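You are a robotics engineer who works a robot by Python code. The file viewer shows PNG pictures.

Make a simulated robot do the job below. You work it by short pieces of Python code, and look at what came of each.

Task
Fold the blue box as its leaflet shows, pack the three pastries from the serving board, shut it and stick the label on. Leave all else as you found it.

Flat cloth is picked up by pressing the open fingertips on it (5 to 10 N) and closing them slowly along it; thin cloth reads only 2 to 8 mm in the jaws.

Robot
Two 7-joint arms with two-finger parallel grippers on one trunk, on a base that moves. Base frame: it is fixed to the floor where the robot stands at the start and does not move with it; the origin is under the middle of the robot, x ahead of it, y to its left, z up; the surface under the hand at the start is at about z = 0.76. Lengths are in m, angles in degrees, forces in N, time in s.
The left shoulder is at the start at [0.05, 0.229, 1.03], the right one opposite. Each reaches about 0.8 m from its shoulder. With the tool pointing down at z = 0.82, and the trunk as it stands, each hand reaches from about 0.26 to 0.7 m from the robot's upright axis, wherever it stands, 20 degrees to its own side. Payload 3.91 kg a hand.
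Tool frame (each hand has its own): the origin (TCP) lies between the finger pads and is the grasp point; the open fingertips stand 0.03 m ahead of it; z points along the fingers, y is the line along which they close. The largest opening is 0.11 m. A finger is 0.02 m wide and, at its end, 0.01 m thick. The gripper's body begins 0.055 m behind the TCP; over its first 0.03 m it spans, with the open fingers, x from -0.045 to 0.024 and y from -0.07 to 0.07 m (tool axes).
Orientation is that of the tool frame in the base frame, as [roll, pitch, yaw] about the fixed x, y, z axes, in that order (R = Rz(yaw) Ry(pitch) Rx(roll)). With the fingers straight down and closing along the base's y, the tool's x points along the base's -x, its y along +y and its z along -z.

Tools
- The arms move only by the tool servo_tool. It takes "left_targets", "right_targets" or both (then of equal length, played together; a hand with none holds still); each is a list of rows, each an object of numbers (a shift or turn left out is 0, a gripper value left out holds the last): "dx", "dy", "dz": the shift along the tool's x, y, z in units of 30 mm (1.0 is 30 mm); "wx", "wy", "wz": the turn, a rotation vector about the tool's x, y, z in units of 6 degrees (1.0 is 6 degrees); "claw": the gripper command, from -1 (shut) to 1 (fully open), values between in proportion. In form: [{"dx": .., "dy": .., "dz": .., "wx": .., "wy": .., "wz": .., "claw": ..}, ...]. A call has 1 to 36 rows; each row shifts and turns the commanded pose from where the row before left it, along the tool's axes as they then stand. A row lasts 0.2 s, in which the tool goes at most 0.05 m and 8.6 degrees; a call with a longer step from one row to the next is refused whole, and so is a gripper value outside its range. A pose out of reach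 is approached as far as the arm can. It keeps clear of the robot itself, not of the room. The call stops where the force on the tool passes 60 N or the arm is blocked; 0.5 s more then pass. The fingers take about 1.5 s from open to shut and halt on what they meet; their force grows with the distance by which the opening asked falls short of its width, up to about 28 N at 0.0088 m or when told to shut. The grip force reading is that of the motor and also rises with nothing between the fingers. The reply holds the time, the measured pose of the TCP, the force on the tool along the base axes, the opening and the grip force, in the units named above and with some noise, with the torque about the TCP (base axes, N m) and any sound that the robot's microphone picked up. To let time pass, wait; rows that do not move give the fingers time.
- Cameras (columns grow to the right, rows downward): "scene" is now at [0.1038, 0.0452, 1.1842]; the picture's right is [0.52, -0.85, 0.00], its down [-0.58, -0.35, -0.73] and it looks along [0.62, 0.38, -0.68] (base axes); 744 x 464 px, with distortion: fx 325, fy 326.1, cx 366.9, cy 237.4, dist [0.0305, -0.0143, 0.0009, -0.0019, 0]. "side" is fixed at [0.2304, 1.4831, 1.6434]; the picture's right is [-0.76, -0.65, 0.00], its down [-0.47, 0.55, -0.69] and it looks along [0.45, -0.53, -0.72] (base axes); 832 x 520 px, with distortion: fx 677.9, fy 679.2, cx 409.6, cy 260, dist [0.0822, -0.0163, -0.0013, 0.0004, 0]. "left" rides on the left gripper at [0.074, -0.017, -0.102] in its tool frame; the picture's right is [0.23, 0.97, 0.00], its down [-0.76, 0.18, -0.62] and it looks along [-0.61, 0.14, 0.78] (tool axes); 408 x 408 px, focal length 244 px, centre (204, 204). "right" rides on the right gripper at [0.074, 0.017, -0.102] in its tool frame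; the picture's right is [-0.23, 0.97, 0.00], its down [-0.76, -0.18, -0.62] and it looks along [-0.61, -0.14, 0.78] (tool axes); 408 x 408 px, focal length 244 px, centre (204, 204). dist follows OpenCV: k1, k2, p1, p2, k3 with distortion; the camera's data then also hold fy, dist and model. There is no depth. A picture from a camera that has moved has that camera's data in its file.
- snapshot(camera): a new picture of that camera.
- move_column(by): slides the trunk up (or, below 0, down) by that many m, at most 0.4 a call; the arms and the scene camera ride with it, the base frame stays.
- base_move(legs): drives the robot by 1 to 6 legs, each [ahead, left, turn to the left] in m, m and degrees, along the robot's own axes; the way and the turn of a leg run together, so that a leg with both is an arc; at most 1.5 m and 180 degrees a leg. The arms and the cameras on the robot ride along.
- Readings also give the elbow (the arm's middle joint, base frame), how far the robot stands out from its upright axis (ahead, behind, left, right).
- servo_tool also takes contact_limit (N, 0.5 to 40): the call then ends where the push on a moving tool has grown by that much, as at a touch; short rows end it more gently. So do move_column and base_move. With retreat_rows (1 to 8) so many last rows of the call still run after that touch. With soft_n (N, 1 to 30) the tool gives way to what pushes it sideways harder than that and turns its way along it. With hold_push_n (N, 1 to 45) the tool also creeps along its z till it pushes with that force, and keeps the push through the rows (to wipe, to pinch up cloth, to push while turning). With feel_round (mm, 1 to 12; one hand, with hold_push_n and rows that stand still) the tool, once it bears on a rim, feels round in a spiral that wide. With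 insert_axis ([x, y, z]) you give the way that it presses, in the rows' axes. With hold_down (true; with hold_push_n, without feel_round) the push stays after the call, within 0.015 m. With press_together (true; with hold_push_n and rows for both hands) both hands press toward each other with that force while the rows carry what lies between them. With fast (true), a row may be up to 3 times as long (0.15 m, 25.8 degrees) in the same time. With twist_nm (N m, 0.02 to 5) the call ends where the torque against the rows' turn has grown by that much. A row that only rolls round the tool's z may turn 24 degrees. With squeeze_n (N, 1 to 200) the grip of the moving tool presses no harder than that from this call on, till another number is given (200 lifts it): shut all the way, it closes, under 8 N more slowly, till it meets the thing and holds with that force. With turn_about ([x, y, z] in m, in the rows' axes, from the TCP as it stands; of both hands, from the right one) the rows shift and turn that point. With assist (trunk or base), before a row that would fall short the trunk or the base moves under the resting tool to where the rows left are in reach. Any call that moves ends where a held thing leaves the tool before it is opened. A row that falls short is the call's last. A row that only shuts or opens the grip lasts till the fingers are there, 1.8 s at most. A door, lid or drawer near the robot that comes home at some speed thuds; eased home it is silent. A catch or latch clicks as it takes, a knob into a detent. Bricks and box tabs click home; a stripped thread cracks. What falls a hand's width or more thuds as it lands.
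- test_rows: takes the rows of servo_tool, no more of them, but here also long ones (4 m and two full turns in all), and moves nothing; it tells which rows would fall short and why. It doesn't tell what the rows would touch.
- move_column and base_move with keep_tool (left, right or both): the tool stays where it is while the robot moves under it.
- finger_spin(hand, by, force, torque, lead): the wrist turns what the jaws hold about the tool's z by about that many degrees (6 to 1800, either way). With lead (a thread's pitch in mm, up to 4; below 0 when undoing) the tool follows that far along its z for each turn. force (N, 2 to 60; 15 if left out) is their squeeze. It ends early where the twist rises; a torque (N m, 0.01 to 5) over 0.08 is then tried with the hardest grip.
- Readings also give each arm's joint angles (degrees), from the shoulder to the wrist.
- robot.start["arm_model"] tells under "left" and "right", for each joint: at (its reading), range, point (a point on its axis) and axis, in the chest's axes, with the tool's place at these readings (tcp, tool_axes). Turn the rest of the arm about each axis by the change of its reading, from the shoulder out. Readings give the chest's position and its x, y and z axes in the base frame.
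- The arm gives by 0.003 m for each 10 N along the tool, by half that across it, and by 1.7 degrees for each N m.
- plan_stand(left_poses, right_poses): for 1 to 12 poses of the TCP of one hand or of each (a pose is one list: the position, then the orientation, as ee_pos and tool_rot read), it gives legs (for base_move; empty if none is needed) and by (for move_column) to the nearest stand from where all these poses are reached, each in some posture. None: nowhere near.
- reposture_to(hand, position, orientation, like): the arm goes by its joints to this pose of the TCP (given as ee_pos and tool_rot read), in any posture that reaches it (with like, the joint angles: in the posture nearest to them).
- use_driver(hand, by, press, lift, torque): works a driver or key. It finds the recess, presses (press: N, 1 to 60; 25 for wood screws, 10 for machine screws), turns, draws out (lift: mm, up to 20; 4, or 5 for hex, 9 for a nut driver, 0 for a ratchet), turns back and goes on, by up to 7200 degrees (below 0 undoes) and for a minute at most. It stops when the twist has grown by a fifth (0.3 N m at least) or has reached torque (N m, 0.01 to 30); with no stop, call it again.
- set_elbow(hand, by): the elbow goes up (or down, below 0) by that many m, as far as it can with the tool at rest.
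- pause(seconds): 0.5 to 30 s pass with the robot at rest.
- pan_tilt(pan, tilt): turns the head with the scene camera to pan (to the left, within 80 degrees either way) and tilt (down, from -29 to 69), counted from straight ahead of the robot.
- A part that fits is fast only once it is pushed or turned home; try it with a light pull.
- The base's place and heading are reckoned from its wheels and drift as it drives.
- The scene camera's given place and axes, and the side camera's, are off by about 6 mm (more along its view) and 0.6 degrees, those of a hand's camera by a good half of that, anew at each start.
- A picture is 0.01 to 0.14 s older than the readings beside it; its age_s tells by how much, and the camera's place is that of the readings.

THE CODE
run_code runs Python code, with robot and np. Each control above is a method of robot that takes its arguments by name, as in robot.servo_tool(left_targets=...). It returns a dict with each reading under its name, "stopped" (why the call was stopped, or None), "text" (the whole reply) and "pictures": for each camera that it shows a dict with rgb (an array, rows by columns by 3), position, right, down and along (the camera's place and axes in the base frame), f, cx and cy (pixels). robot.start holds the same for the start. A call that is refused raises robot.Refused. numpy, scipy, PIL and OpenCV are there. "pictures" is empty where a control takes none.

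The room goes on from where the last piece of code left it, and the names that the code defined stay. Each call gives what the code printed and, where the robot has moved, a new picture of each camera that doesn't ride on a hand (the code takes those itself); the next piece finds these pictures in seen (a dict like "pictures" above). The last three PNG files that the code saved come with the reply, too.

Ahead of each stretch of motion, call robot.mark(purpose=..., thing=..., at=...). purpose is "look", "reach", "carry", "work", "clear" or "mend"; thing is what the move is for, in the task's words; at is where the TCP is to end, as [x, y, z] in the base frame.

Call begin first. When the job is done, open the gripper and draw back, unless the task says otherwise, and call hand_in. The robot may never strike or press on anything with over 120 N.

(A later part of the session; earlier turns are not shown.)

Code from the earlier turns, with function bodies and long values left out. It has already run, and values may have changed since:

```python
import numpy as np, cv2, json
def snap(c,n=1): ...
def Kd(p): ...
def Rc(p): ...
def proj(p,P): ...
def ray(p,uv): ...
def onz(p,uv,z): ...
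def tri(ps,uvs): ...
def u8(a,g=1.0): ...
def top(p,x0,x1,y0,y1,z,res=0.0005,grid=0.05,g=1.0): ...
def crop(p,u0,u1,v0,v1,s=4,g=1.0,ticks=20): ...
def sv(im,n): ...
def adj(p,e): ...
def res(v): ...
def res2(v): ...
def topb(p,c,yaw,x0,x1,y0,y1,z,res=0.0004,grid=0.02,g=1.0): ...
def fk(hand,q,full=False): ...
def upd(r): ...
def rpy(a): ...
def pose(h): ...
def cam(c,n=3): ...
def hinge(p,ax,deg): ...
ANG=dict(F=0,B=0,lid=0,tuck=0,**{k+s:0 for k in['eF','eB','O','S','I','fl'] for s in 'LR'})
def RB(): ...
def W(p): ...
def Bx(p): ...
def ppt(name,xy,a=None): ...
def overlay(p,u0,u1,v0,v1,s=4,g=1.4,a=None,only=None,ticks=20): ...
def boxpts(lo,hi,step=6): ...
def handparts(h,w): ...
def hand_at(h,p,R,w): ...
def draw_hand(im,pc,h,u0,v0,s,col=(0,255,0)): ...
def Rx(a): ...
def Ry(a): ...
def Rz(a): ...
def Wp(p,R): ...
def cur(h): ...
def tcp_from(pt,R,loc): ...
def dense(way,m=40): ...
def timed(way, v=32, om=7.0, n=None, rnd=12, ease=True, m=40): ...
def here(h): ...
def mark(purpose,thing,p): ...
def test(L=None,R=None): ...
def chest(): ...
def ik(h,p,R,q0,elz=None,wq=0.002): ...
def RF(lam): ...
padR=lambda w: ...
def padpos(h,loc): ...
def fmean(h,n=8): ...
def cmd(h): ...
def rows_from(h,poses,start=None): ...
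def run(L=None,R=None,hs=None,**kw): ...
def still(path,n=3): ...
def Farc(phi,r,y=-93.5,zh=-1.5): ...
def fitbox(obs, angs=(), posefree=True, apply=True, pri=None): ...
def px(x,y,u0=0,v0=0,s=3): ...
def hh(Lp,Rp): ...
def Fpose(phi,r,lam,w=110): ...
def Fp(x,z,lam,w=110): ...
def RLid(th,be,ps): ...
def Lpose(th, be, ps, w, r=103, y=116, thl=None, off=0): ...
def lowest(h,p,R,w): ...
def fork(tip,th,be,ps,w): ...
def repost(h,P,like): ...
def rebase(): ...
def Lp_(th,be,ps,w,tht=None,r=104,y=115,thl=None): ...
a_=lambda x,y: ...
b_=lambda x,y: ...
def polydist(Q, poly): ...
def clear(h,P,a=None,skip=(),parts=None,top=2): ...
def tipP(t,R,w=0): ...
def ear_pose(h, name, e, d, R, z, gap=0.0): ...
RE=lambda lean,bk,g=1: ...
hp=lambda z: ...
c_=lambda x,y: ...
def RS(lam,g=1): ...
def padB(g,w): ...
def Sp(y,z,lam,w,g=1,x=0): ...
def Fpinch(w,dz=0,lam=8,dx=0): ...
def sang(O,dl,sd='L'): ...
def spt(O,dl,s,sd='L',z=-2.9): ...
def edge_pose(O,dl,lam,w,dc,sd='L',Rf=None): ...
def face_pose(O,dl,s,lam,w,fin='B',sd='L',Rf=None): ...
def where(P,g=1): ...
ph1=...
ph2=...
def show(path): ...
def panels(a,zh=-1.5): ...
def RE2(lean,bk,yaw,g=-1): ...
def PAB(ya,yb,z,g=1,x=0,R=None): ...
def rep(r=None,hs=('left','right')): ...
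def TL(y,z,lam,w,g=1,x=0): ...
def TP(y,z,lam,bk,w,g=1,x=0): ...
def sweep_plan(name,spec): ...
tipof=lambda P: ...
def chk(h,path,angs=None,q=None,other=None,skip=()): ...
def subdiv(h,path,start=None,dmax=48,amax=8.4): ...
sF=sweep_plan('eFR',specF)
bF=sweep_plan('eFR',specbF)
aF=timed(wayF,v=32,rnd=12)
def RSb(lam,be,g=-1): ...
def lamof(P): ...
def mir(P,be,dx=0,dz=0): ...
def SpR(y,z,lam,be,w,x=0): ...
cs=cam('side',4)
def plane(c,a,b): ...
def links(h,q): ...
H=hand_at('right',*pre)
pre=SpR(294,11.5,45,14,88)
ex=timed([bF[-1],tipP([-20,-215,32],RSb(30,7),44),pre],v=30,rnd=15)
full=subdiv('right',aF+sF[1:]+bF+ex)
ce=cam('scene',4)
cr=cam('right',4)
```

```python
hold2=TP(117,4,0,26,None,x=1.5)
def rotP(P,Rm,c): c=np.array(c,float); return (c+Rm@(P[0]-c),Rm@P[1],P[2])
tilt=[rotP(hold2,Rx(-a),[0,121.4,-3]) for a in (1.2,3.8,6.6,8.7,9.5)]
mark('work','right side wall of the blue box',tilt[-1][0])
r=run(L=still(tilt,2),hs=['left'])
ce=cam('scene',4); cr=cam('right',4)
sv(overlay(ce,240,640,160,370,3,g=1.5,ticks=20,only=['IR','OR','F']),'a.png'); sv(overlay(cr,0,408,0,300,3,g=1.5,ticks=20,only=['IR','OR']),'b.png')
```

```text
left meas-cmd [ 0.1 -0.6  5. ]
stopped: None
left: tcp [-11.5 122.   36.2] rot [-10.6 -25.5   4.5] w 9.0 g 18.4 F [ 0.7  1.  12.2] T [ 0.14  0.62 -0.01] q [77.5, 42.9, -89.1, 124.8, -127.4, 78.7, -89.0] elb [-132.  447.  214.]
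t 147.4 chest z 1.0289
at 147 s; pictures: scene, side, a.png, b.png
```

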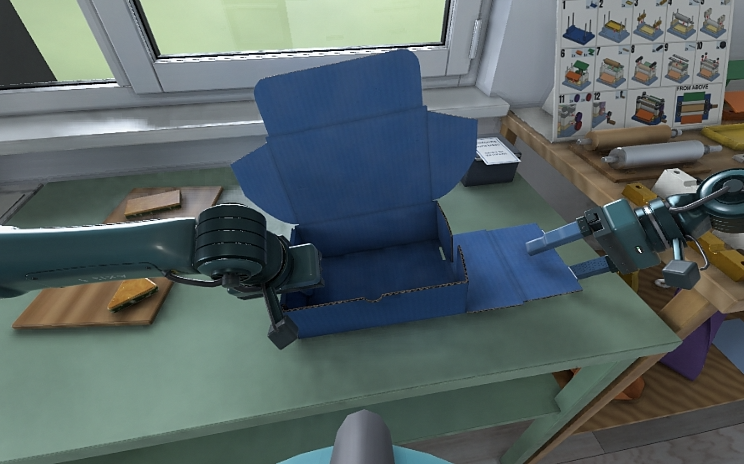

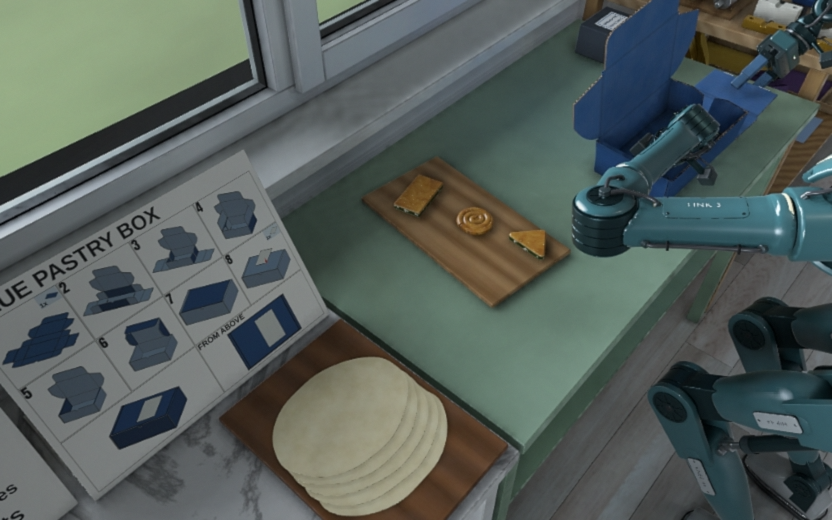

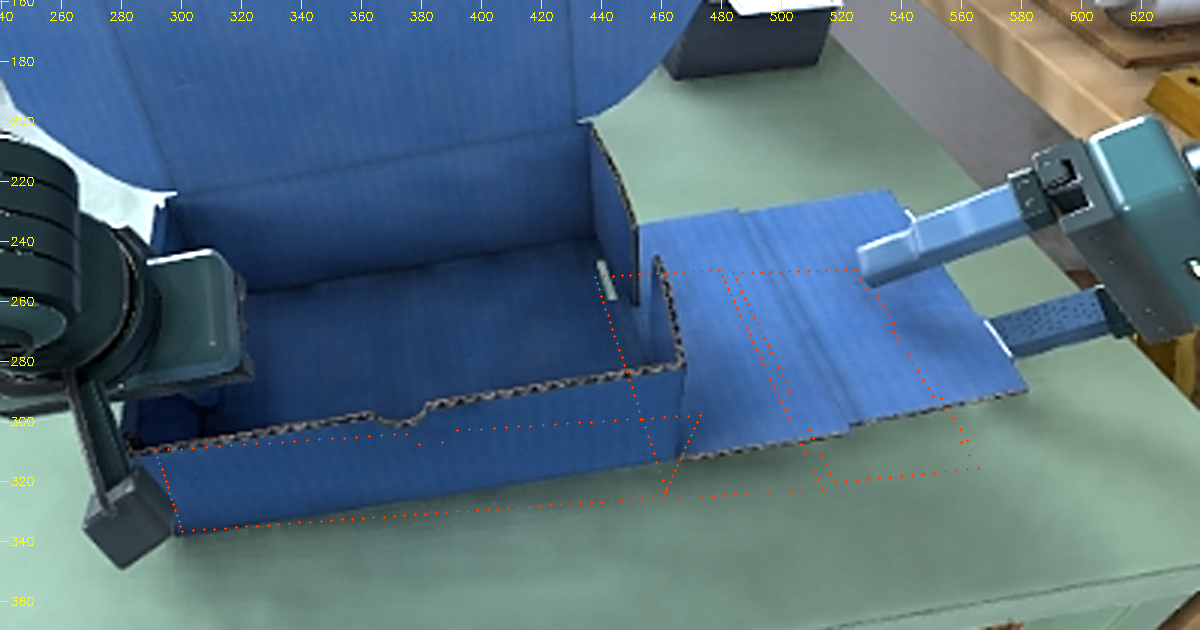

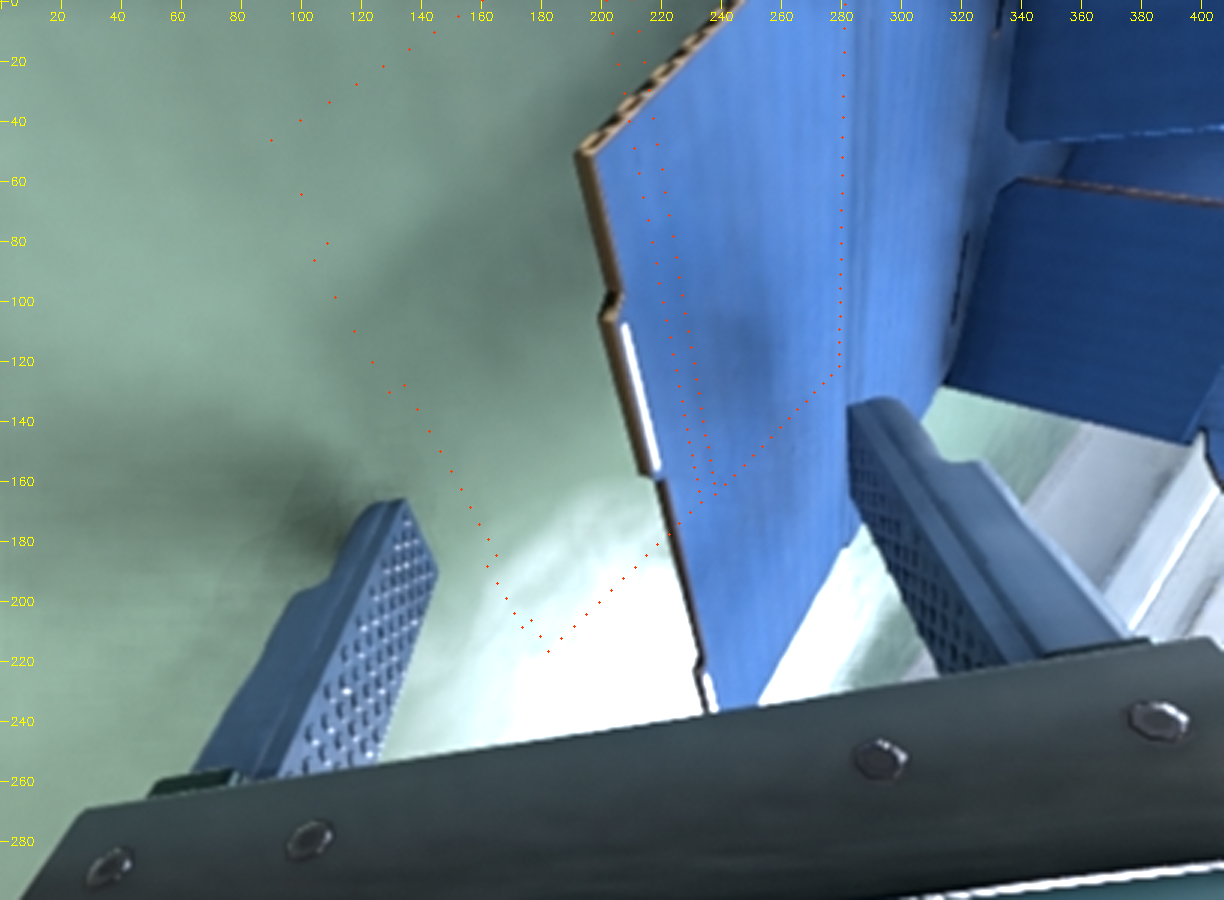

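```python
under=SpR(254.5,11.5,45,14,88,x=5)
ph1R=[mir(P,14,dx=5,dz=1.5) for P in ph1]; ph2R=[mir(P,14,dx=5-0.5*i,dz=1) for i,P in enumerate(ph2)]
sl=[SpR(284,11.5,45,14,88,x=1.5),SpR(266,11.5,45,14,88,x=3.5),under]
Rp=sl+[under]*3+ph1R
unt=[rotP(hold2,Rx(-a),[0,121.4,-3]) for a in (9.5,9.0,7.0,4.0,1.3,0)]
hold3=TP(117,1,0,26,None,x=1.5)
Lp=unt+[hold3]*(len(Rp)-len(unt))
Rp=subdiv('right',Rp,amax=8.55); print(len(Rp),len(Lp))
mark('work','right side wall of the blue box',Rp[-1][0])
r=run(L=still(Lp,2),R=still(Rp,2))
ce=cam('scene',4); cr=cam('right',4)
ANG.update(OR=15,SR=35,IR=38)
sv(overlay(ce,240,640,130,370,3,g=1.5,ticks=20,only=['IR','OR','F','SR','eFR','eBR']),'a.png'); sv(overlay(cr,0,408,0,300,3,g=1.5,ticks=20,only=['IR','OR','SR']),'b.png')
```

```text
14 14
left meas-cmd [0.8 0.1 8.6]
right meas-cmd [ 0.8 -2.2 -4.1]
stopped: None
left: tcp [-10.8 117.1  36.6] rot [ -0.2 -25.8   0.1] w 9.0 g 18.4 F [-0.4  3.1 18.8] T [0.05 0.53 0.1 ] q [79.8, 35.9, -91.6, 121.5, -126.8, 88.0, -88.9] elb [-112.  416.  223.]
right: tcp [  -1.4 -183.2   95.2] rot [  0.2 -13.9  -0.4] w 44.0 g 0.8 F [-1.1 -1.7  0.2] T [ 0.01  0.   -0.03] q [80.5, 49.7, -76.4, 113.1, -105.0, 90.8, -122.3] elb [-222. -423.  239.]
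t 150.7 chest z 1.0318
at 151 s; pictures: scene, side, a.png, b.png
```

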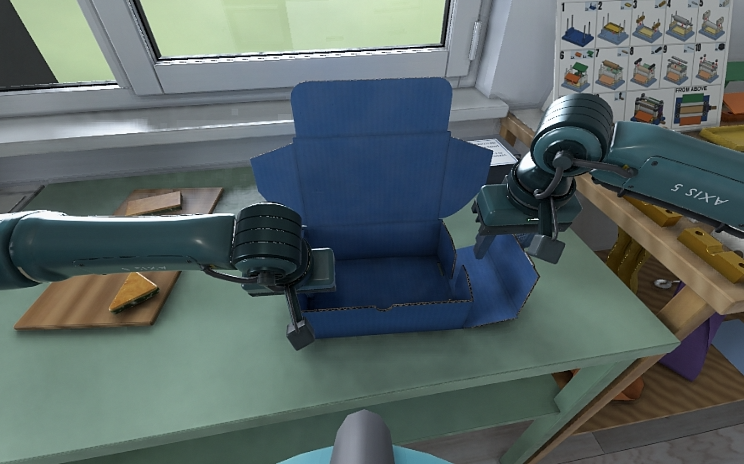

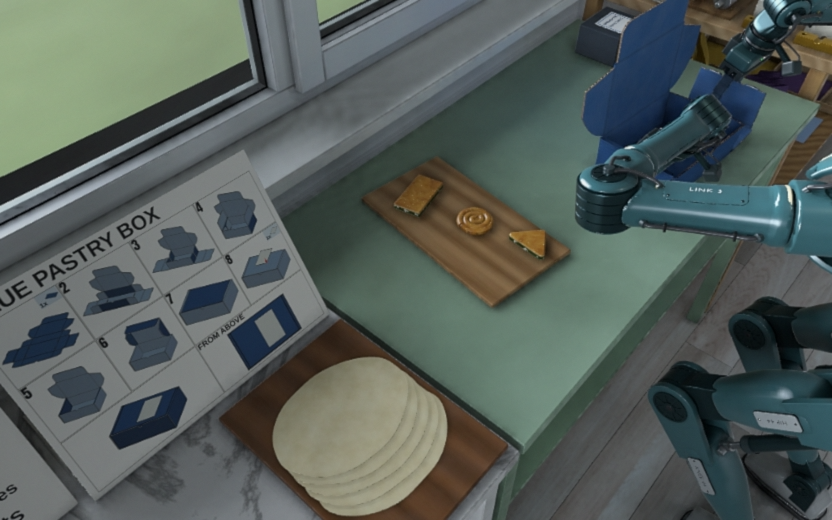

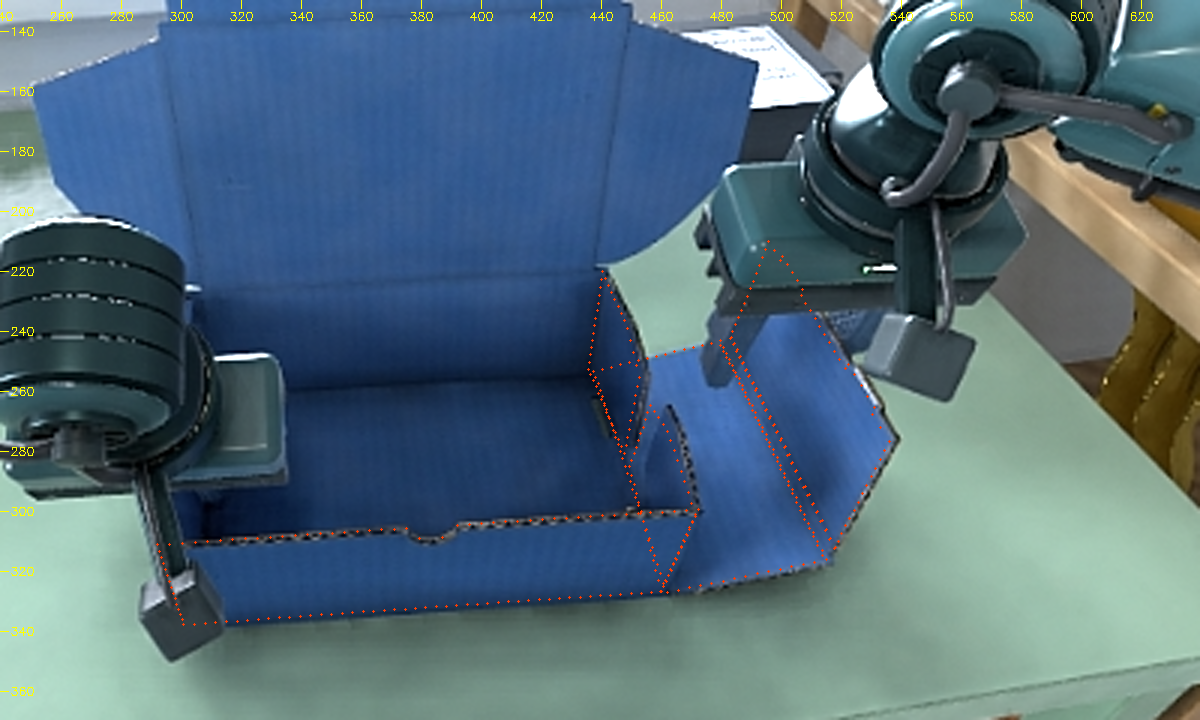

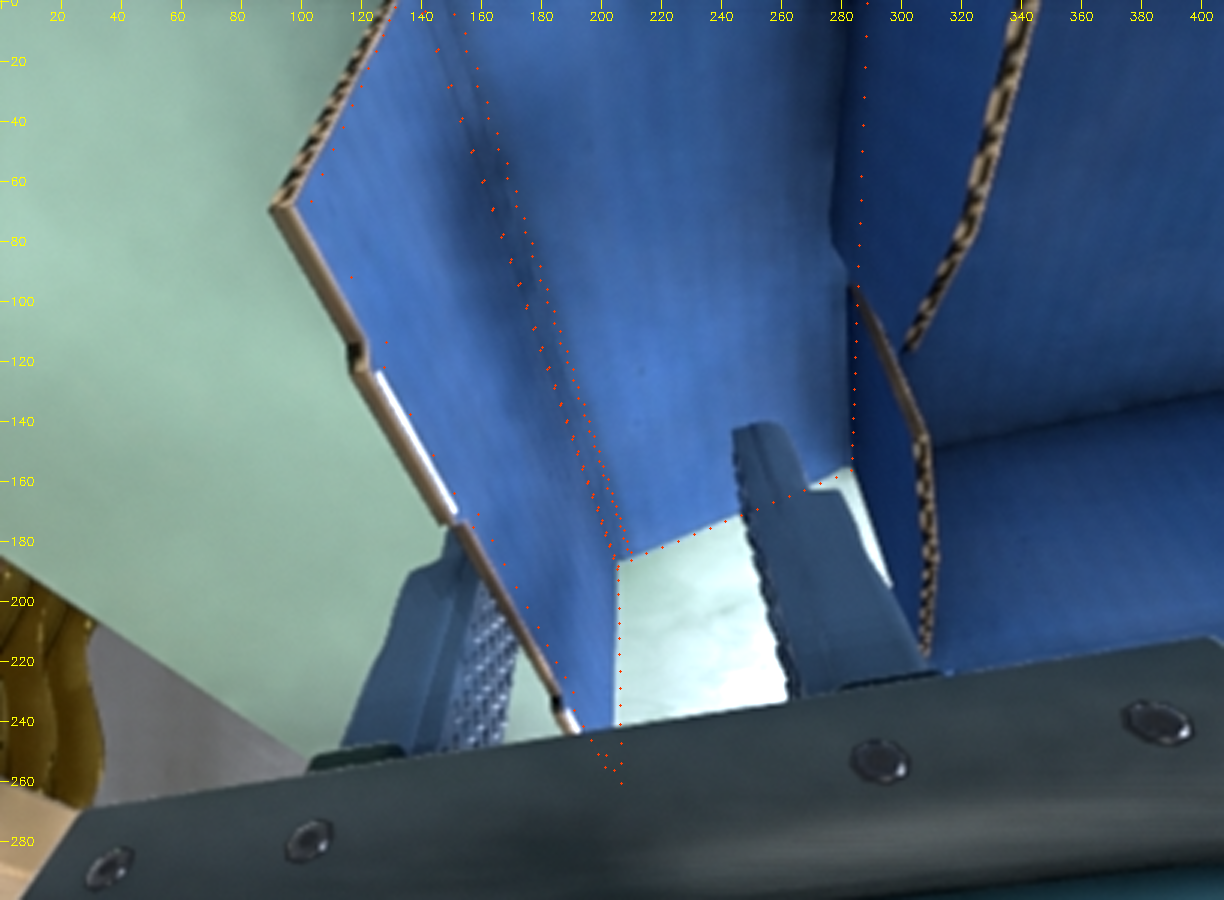

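```python
def PA(ya,z,lam,be,w,x=3):
    # right hand: A's pad tip at Y=-ya, its lowest pad corner at Z=z
    R=RSb(lam,be); return (tcp_from([x,-ya,z+10*np.sin(np.radians(be))],R,[0,w/2,30]),R,w)
comp=np.array([0,1.5,1.5])
p2=[(P[0]+comp,P[1],P[2]) for P in ph2R]
hvR=[PA(64.5,107.5,30,14,22),PA(70.5,105,23,14,16),PA(73.5,103,15,14,16),PA(75,99.5,7,14,24),PA(76,96,0,14,37),PA(75.5,93,0,14,50),PA(74,89,0,14,58)]
print(where(p2[-1],-1),[where(P,-1) for P in hvR[:3]])
Rp=subdiv('right',p2+hvR,amax=8.55); print(len(Rp))
mark('work','right side wall of the blue box',Rp[-1][0])
r=run(R=still(Rp,2),hs=['left','right'])
ce=cam('scene',4); cr=cam('right',4)
ANG.update(OR=89,SR=38,IR=43,eFR=90,eBR=90)
sv(overlay(ce,240,640,130,370,3,g=1.5,ticks=20,only=['IR','OR','F','SR']),'a.png'); sv(overlay(cr,0,408,0,300,3,g=1.5,ticks=20,only=['IR','OR','SR']),'b.png')
```

```text
(array([-81., 100.]), array([-52., 118.])) [(array([-84.,  99.]), array([-64., 110.])), (array([-85., 101.]), array([-70., 107.])), (array([-89., 101.]), array([-74., 105.]))]
16
right meas-cmd [ 1.5 -0.5 -1.9]
stopped: None
left: tcp [-10.8 117.   36.6] rot [ -0.1 -25.8  -0.1] w 9.0 g 17.9 F [-0.3  2.3 18.2] T [0.12 0.57 0.02] q [79.8, 35.8, -91.6, 121.5, -126.7, 88.0, -89.0] elb [-112.  416.  223.]
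right: tcp [  -2.8 -103.5  118.6] rot [  0.4 -13.7  -0.4] w 57.7 g 0.3 F [1.3 0.2 1.5] T [ 0.03 -0.09 -0.01] q [83.7, 36.5, -76.3, 111.1, -104.1, 95.9, -111.7] elb [-167. -373.  246.]
t 154.4 chest z 1.0318
at 154 s; pictures: scene, side, a.png, b.png
```

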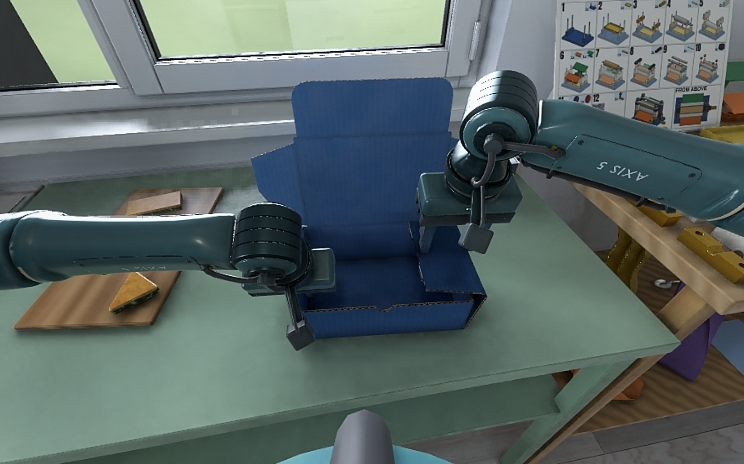

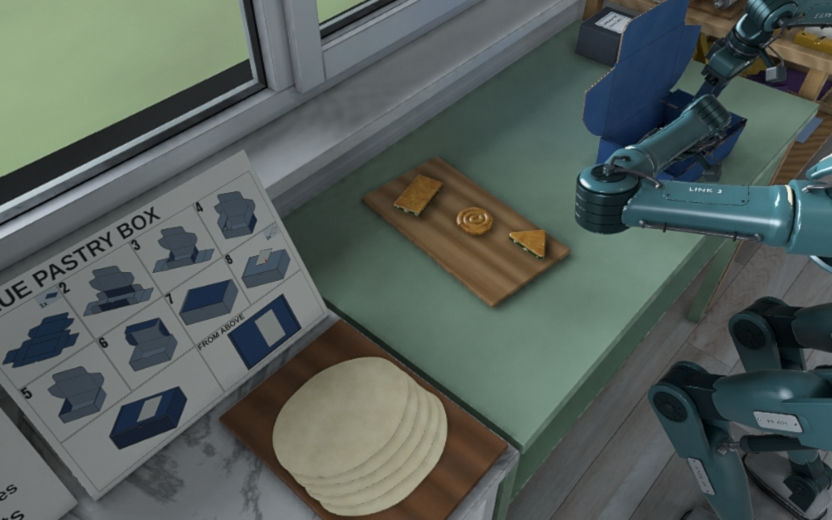

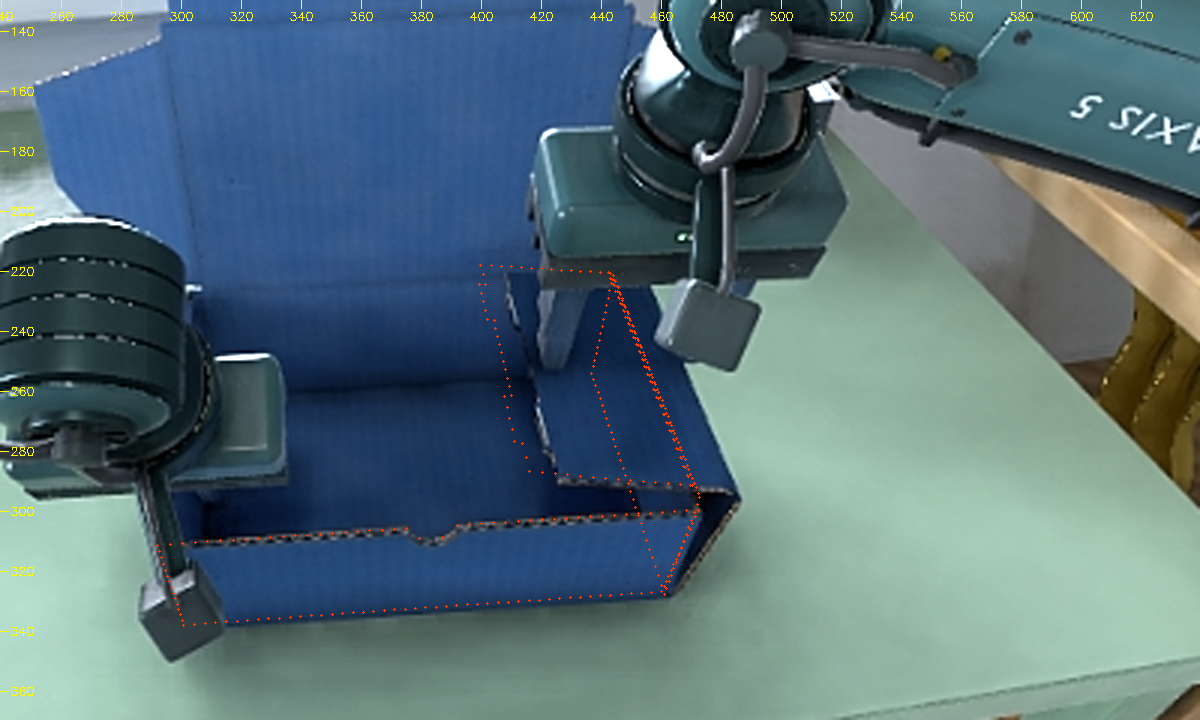

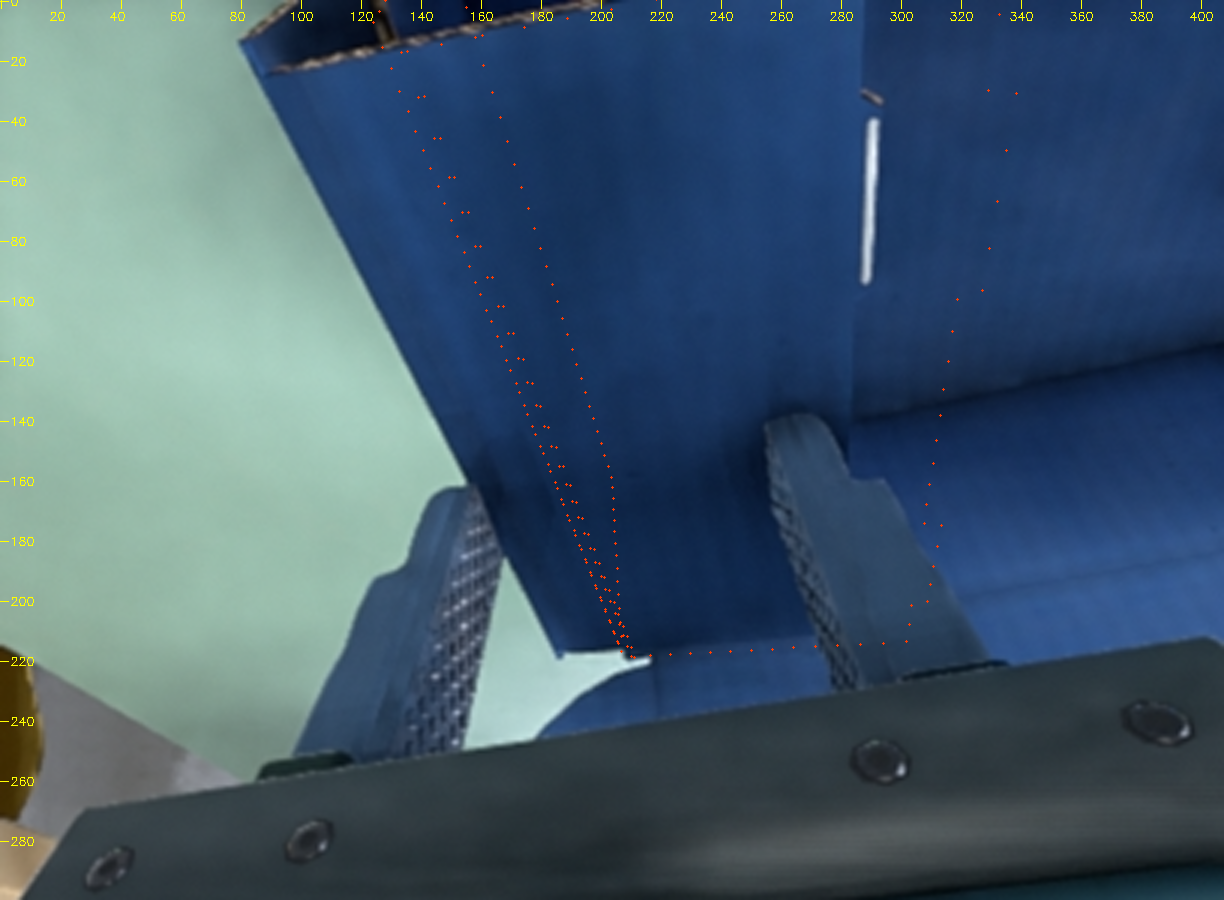

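```python
obs=[(cr,px(241,41,0,0,3),'OR',(-77,-197,-3)),(cr,px(560,657,0,0,3),'OR',(77,-197,-3)),(ce,px(740,497,240,130,3),'OR',(-77,-197,-3)),(ce,px(558,481,240,130,3),'IR',(-71,-279,-1.5)),(ce,px(507,273,240,130,3),'IR',(71,-279,-3)),(cr,px(863,90,0,0,3),'IR',(-55,-279,-3)),(cr,px(868,285,0,0,3),'IR',(-28,-282.5,-3))]
ANG.update(OR=78,SR=45,IR=48)
fitbox(obs,('OR','SR','IR'),posefree=False,apply=True)
for n,xy in (('OR',(0,-197,-3)),('SR',(0,-204.5,-3)),('IR',(0,-204.5,-3)),('IR',(0,-279,-3))):
    print(n,np.round(panels(ANG)[n][0]@np.array([*xy,1.]),1))
p,R,w=here('right'); print([np.round(p+R@np.array([x,y,30.]),1) for x in(10,) for y in(w/2+10,w/2,-w/2,-w/2-10)])
sv(overlay(cr,0,408,0,300,3,g=1.5,ticks=20,only=['IR','OR','SR','eFR']),'b.png')
```

```text
shift [0. 0. 0.] {'OR': np.float64(76.5), 'SR': np.float64(72.6), 'IR': np.float64(26.3)} res [ 1.9  5.9 -0.6 -0.4  0.5  0.2  0.2  0.8 -0.6  0.7 -1.5  3.1  2.3 -2.1]
OR [   0.  -139.4   73.     1. ]
SR [   0.  -132.3   78.5    1. ]
IR [   0.  -131.6   78.7    1. ]
IR [  0.  -57.4  84.7   1. ]
[array([ -5.2, -64.4,  87.3]), array([ -5.2, -74.4,  87.3]), array([  -5.6, -132.1,   86.9]), array([  -5.6, -142.1,   86.8])]
at 154 s; pictures: b.png
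```

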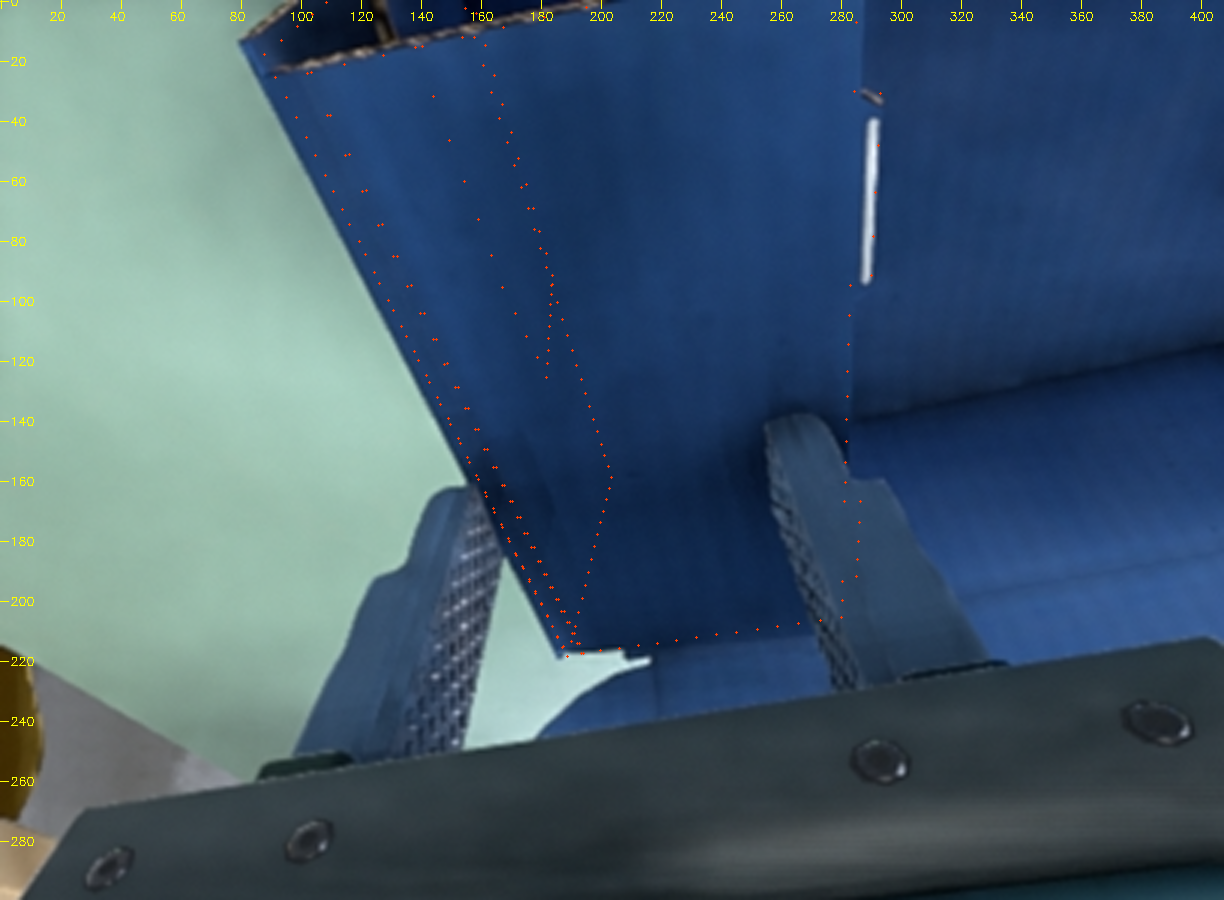

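```python
rollR=[PA(74,88.5,5,14,68),PA(75,88.5,11,14,74),PA(74,87,16,14,74),PA(66,86,15,14,69),PA(61,83,12,15,65.5),PA(61,74.5,7,17,62),PA(63,62,2,19,58.6),PA(68,49,0,21,54.5),PA(74,37,0,23,48.5),PA(81,25.5,0,25,41.5),PA(88.5,17.5,0,26,34),PA(96,15,0,26,26.5),PA(102.5,15.3,-1.5,26,21),PA(108.5,16,-3,26,16.5),PA(114.5,16.5,-5,26,10.5)]
print([tuple(where(P,-1)[0]) for P in rollR])
mark('work','right inner wall of the blue box',rollR[-1][0])
r=run(R=still(rollR,3),hs=['left','right'])
ce=cam('scene',4); cr=cam('right',4)
ANG.update(OR=90,SR=80,IR=101)
sv(crop(ce,240,640,130,370,3,g=1.5,ticks=20),'a.png'); sv(crop(cr,0,408,0,300,3,g=1.8,ticks=20),'b.png')
```

```text
[(np.float64(-142.0), np.float64(85.0)), (np.float64(-148.0), np.float64(77.0)), (np.float64(-145.0), np.float64(69.0)), (np.float64(-133.0), np.float64(71.0)), (np.float64(-125.0), np.float64(72.0)), (np.float64(-123.0), np.float64(70.0)), (np.float64(-122.0), np.float64(63.0)), (np.float64(-122.0), np.float64(53.0)), (np.float64(-122.0), np.float64(41.0)), (np.float64(-122.0), np.float64(30.0)), (np.float64(-122.0), np.float64(22.0)), (np.float64(-122.0), np.float64(19.0)), (np.float64(-123.0), np.float64(20.0)), (np.float64(-125.0), np.float64(21.0)), (np.float64(-125.0), np.float64(22.0))]
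right meas-cmd [1.  2.2 3. ]
stopped: None
left: tcp [-10.8 117.   36.6] rot [ -0.2 -25.6  -0.3] w 9.0 g 18.4 F [-1.7  2.2 18.1] T [ 0.11  0.55 -0.1 ] q [79.8, 35.9, -91.6, 121.5, -126.7, 87.8, -89.2] elb [-112.  416.  223.]
right: tcp [  -9.2 -115.2   51.2] rot [ -2.9 -26.6   1.4] w 16.2 g 17.9 F [1.1 2.6 7.7] T [ 1.21 -0.08  0.17] q [76.1, 41.2, -84.4, 120.9, -127.0, 87.6, -105.8] elb [-187. -391.  214.]
t 158.1 chest z 1.0318
at 158 s; pictures: scene, side, a.png, b.png
```

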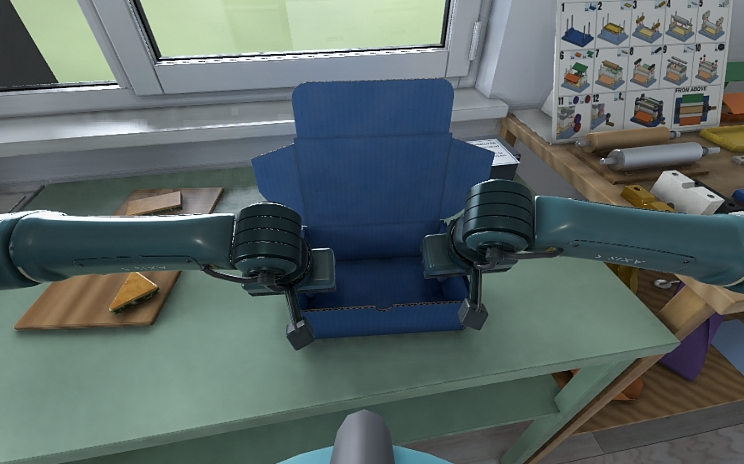

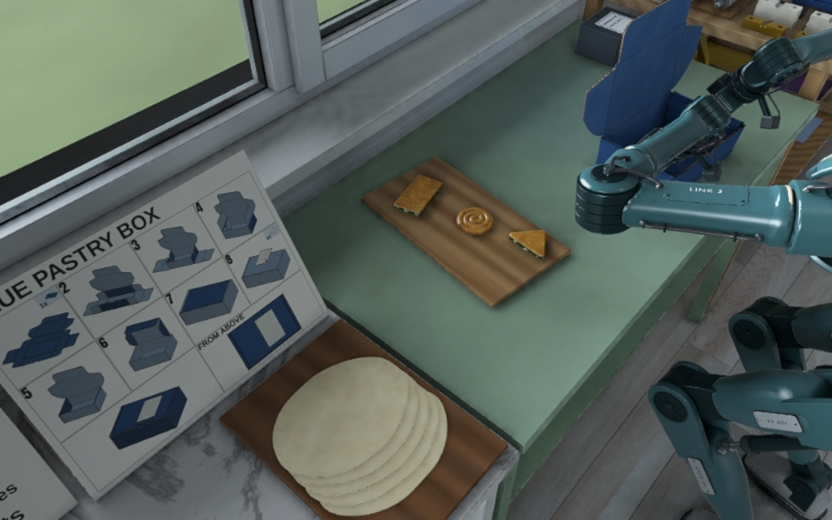

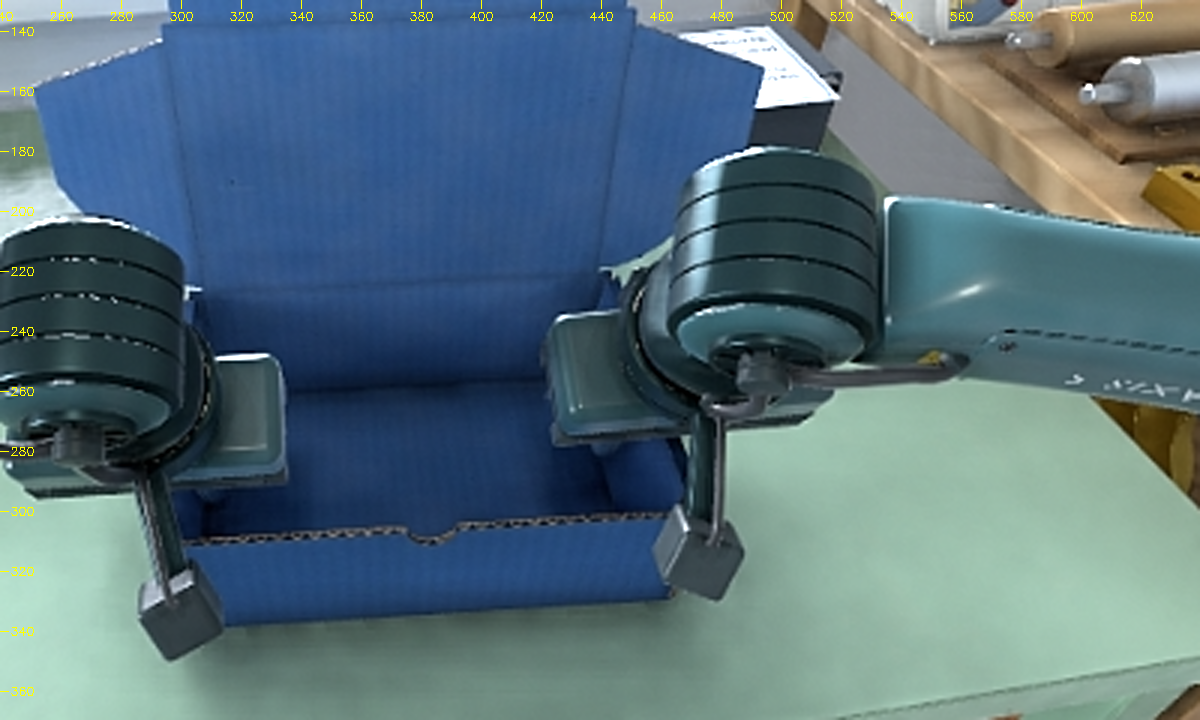

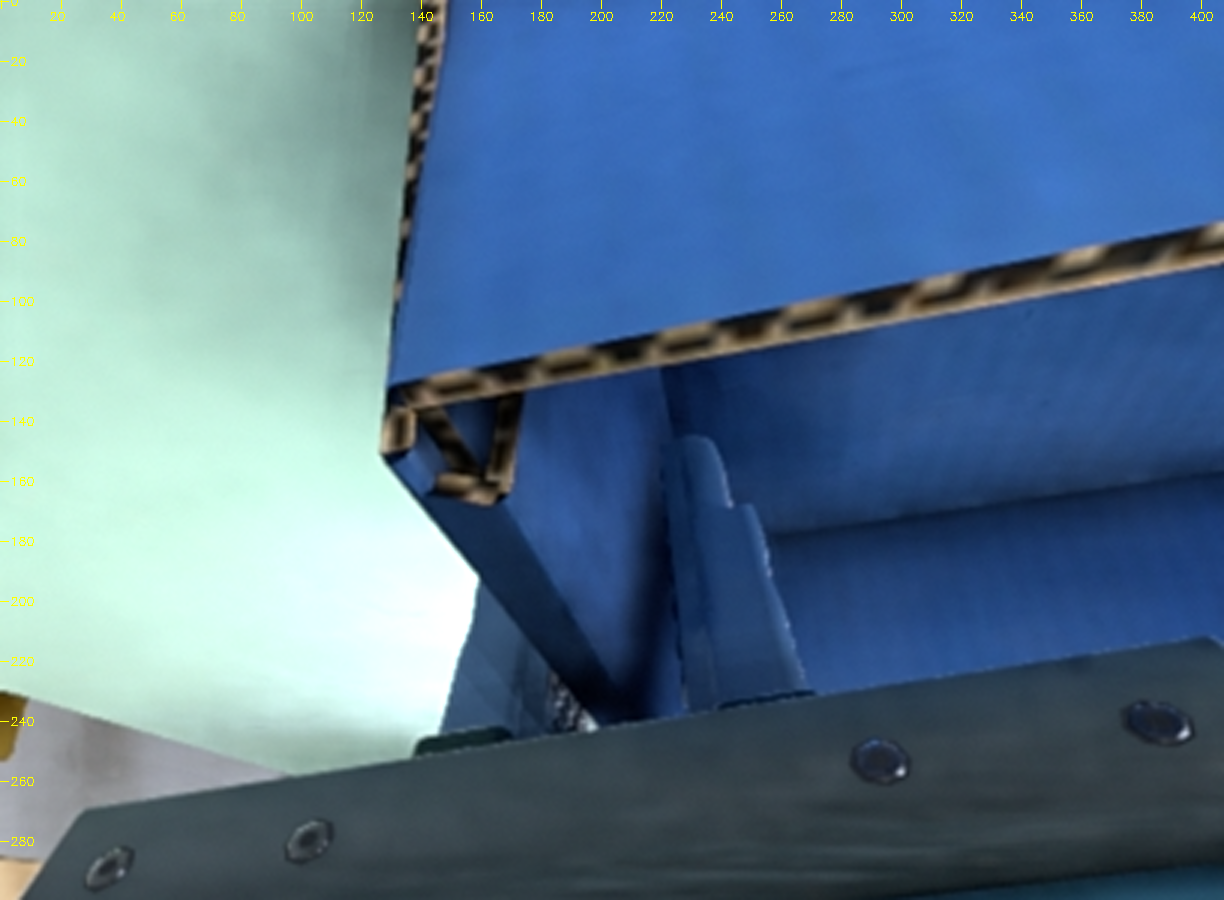

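```python
r3=[PA(105.5,17,-3,25,19.5),PA(105.5,10.5,-3,24,19.5),PA(111,11.5,-4,24,14),PA(115,14,-5,24,10.5),PA(115,15,-5,25,10.5)]
mark('work','right inner wall of the blue box',r3[-1][0])
r=run(R=still(r3,3),hs=['left','right'])
cr=cam('right',4)
p,R,w=here('right'); print(np.round(p+R@np.array([10,w/2,30.]),1))
sv(crop(cr,100,300,60,260,5,g=2.0,ticks=20),'b.png')
```

```text
right meas-cmd [ 0.8 -0.4 -0.8]
stopped: None
left: tcp [-10.8 116.9  36.5] rot [ -0.1 -25.6  -0.3] w 9.0 g 17.9 F [-1.7  3.  18.2] T [ 0.14  0.56 -0.11] q [79.8, 35.9, -91.6, 121.5, -126.7, 87.9, -89.2] elb [-112.  416.  223.]
right: tcp [  -8.9 -118.3   46. ] rot [ -4.4 -24.7   1.8] w 13.2 g 9.9 F [ 1.3 -2.9  2.9] T [0.65 0.04 0.15] q [76.2, 40.4, -84.8, 119.5, -125.7, 88.7, -106.7] elb [-189. -390.  214.]
t 159.8 chest z 1.0318
[  -5.4 -113.9   14.2]
at 160 s; pictures: scene, side, b.png
```

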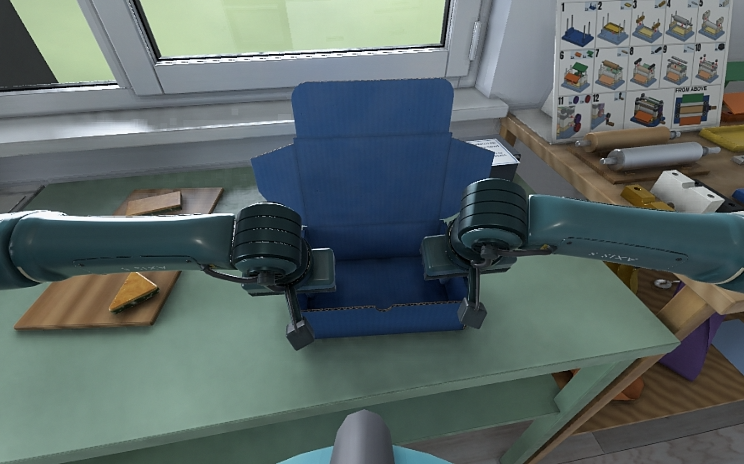

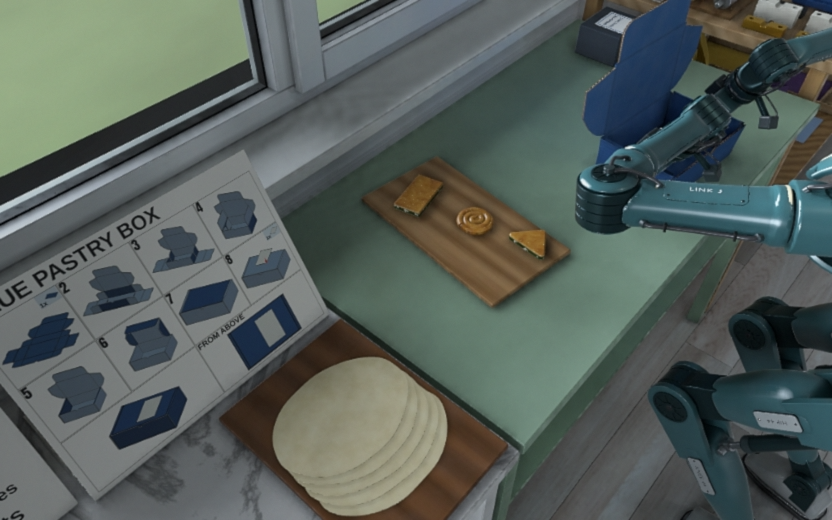

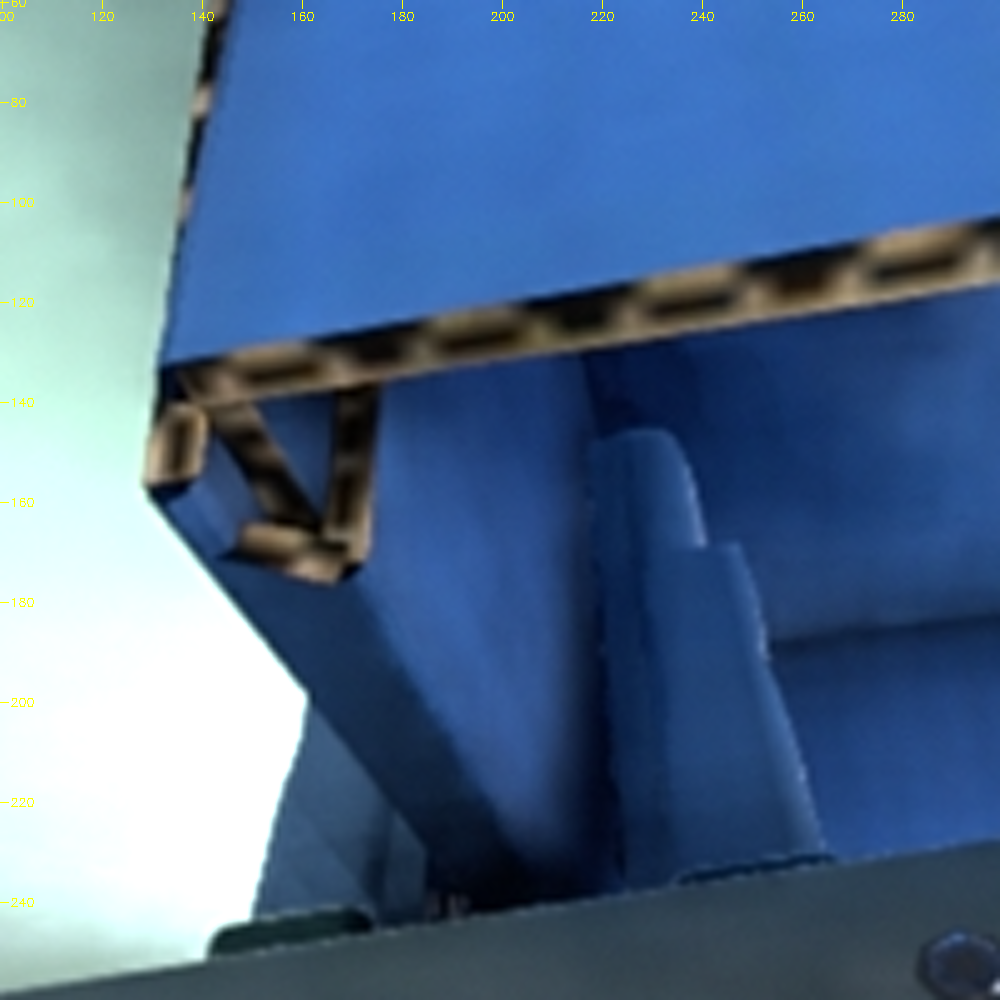

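```python
r4=[PA(115,z,-5,26,10.5) for z in (12,8,3,-2,-6.5)]
mark('work','right inner wall of the blue box',r4[-1][0])
r=run(R=still(r4,3),hs=['left','right'])
cr=cam('right',4)
sv(crop(cr,100,300,80,280,5,g=2.0,ticks=20),'b.png')
```

```text
right meas-cmd [ 0.6 -1.8 11.6]
stopped: None
  > heard: click, click
left: tcp [-10.8 116.9  36.6] rot [ -0.2 -25.7  -0.3] w 9.0 g 18.1 F [ 0.5  2.2 17.3] T [ 0.09  0.62 -0.14] q [79.7, 35.9, -91.6, 121.3, -126.7, 87.7, -89.4] elb [-112.  416.  223.]
right: tcp [  -9.6 -119.7   36.8] rot [ -4.3 -25.6   2. ] w 12.8 g 8.7 F [-1.1 -7.6 28.1] T [0.61 0.71 0.13] q [75.0, 40.7, -85.8, 119.5, -128.0, 87.4, -106.3] elb [-190. -392.  208.]
t 161.5 chest z 1.0315
at 162 s; pictures: scene, side, b.png
```

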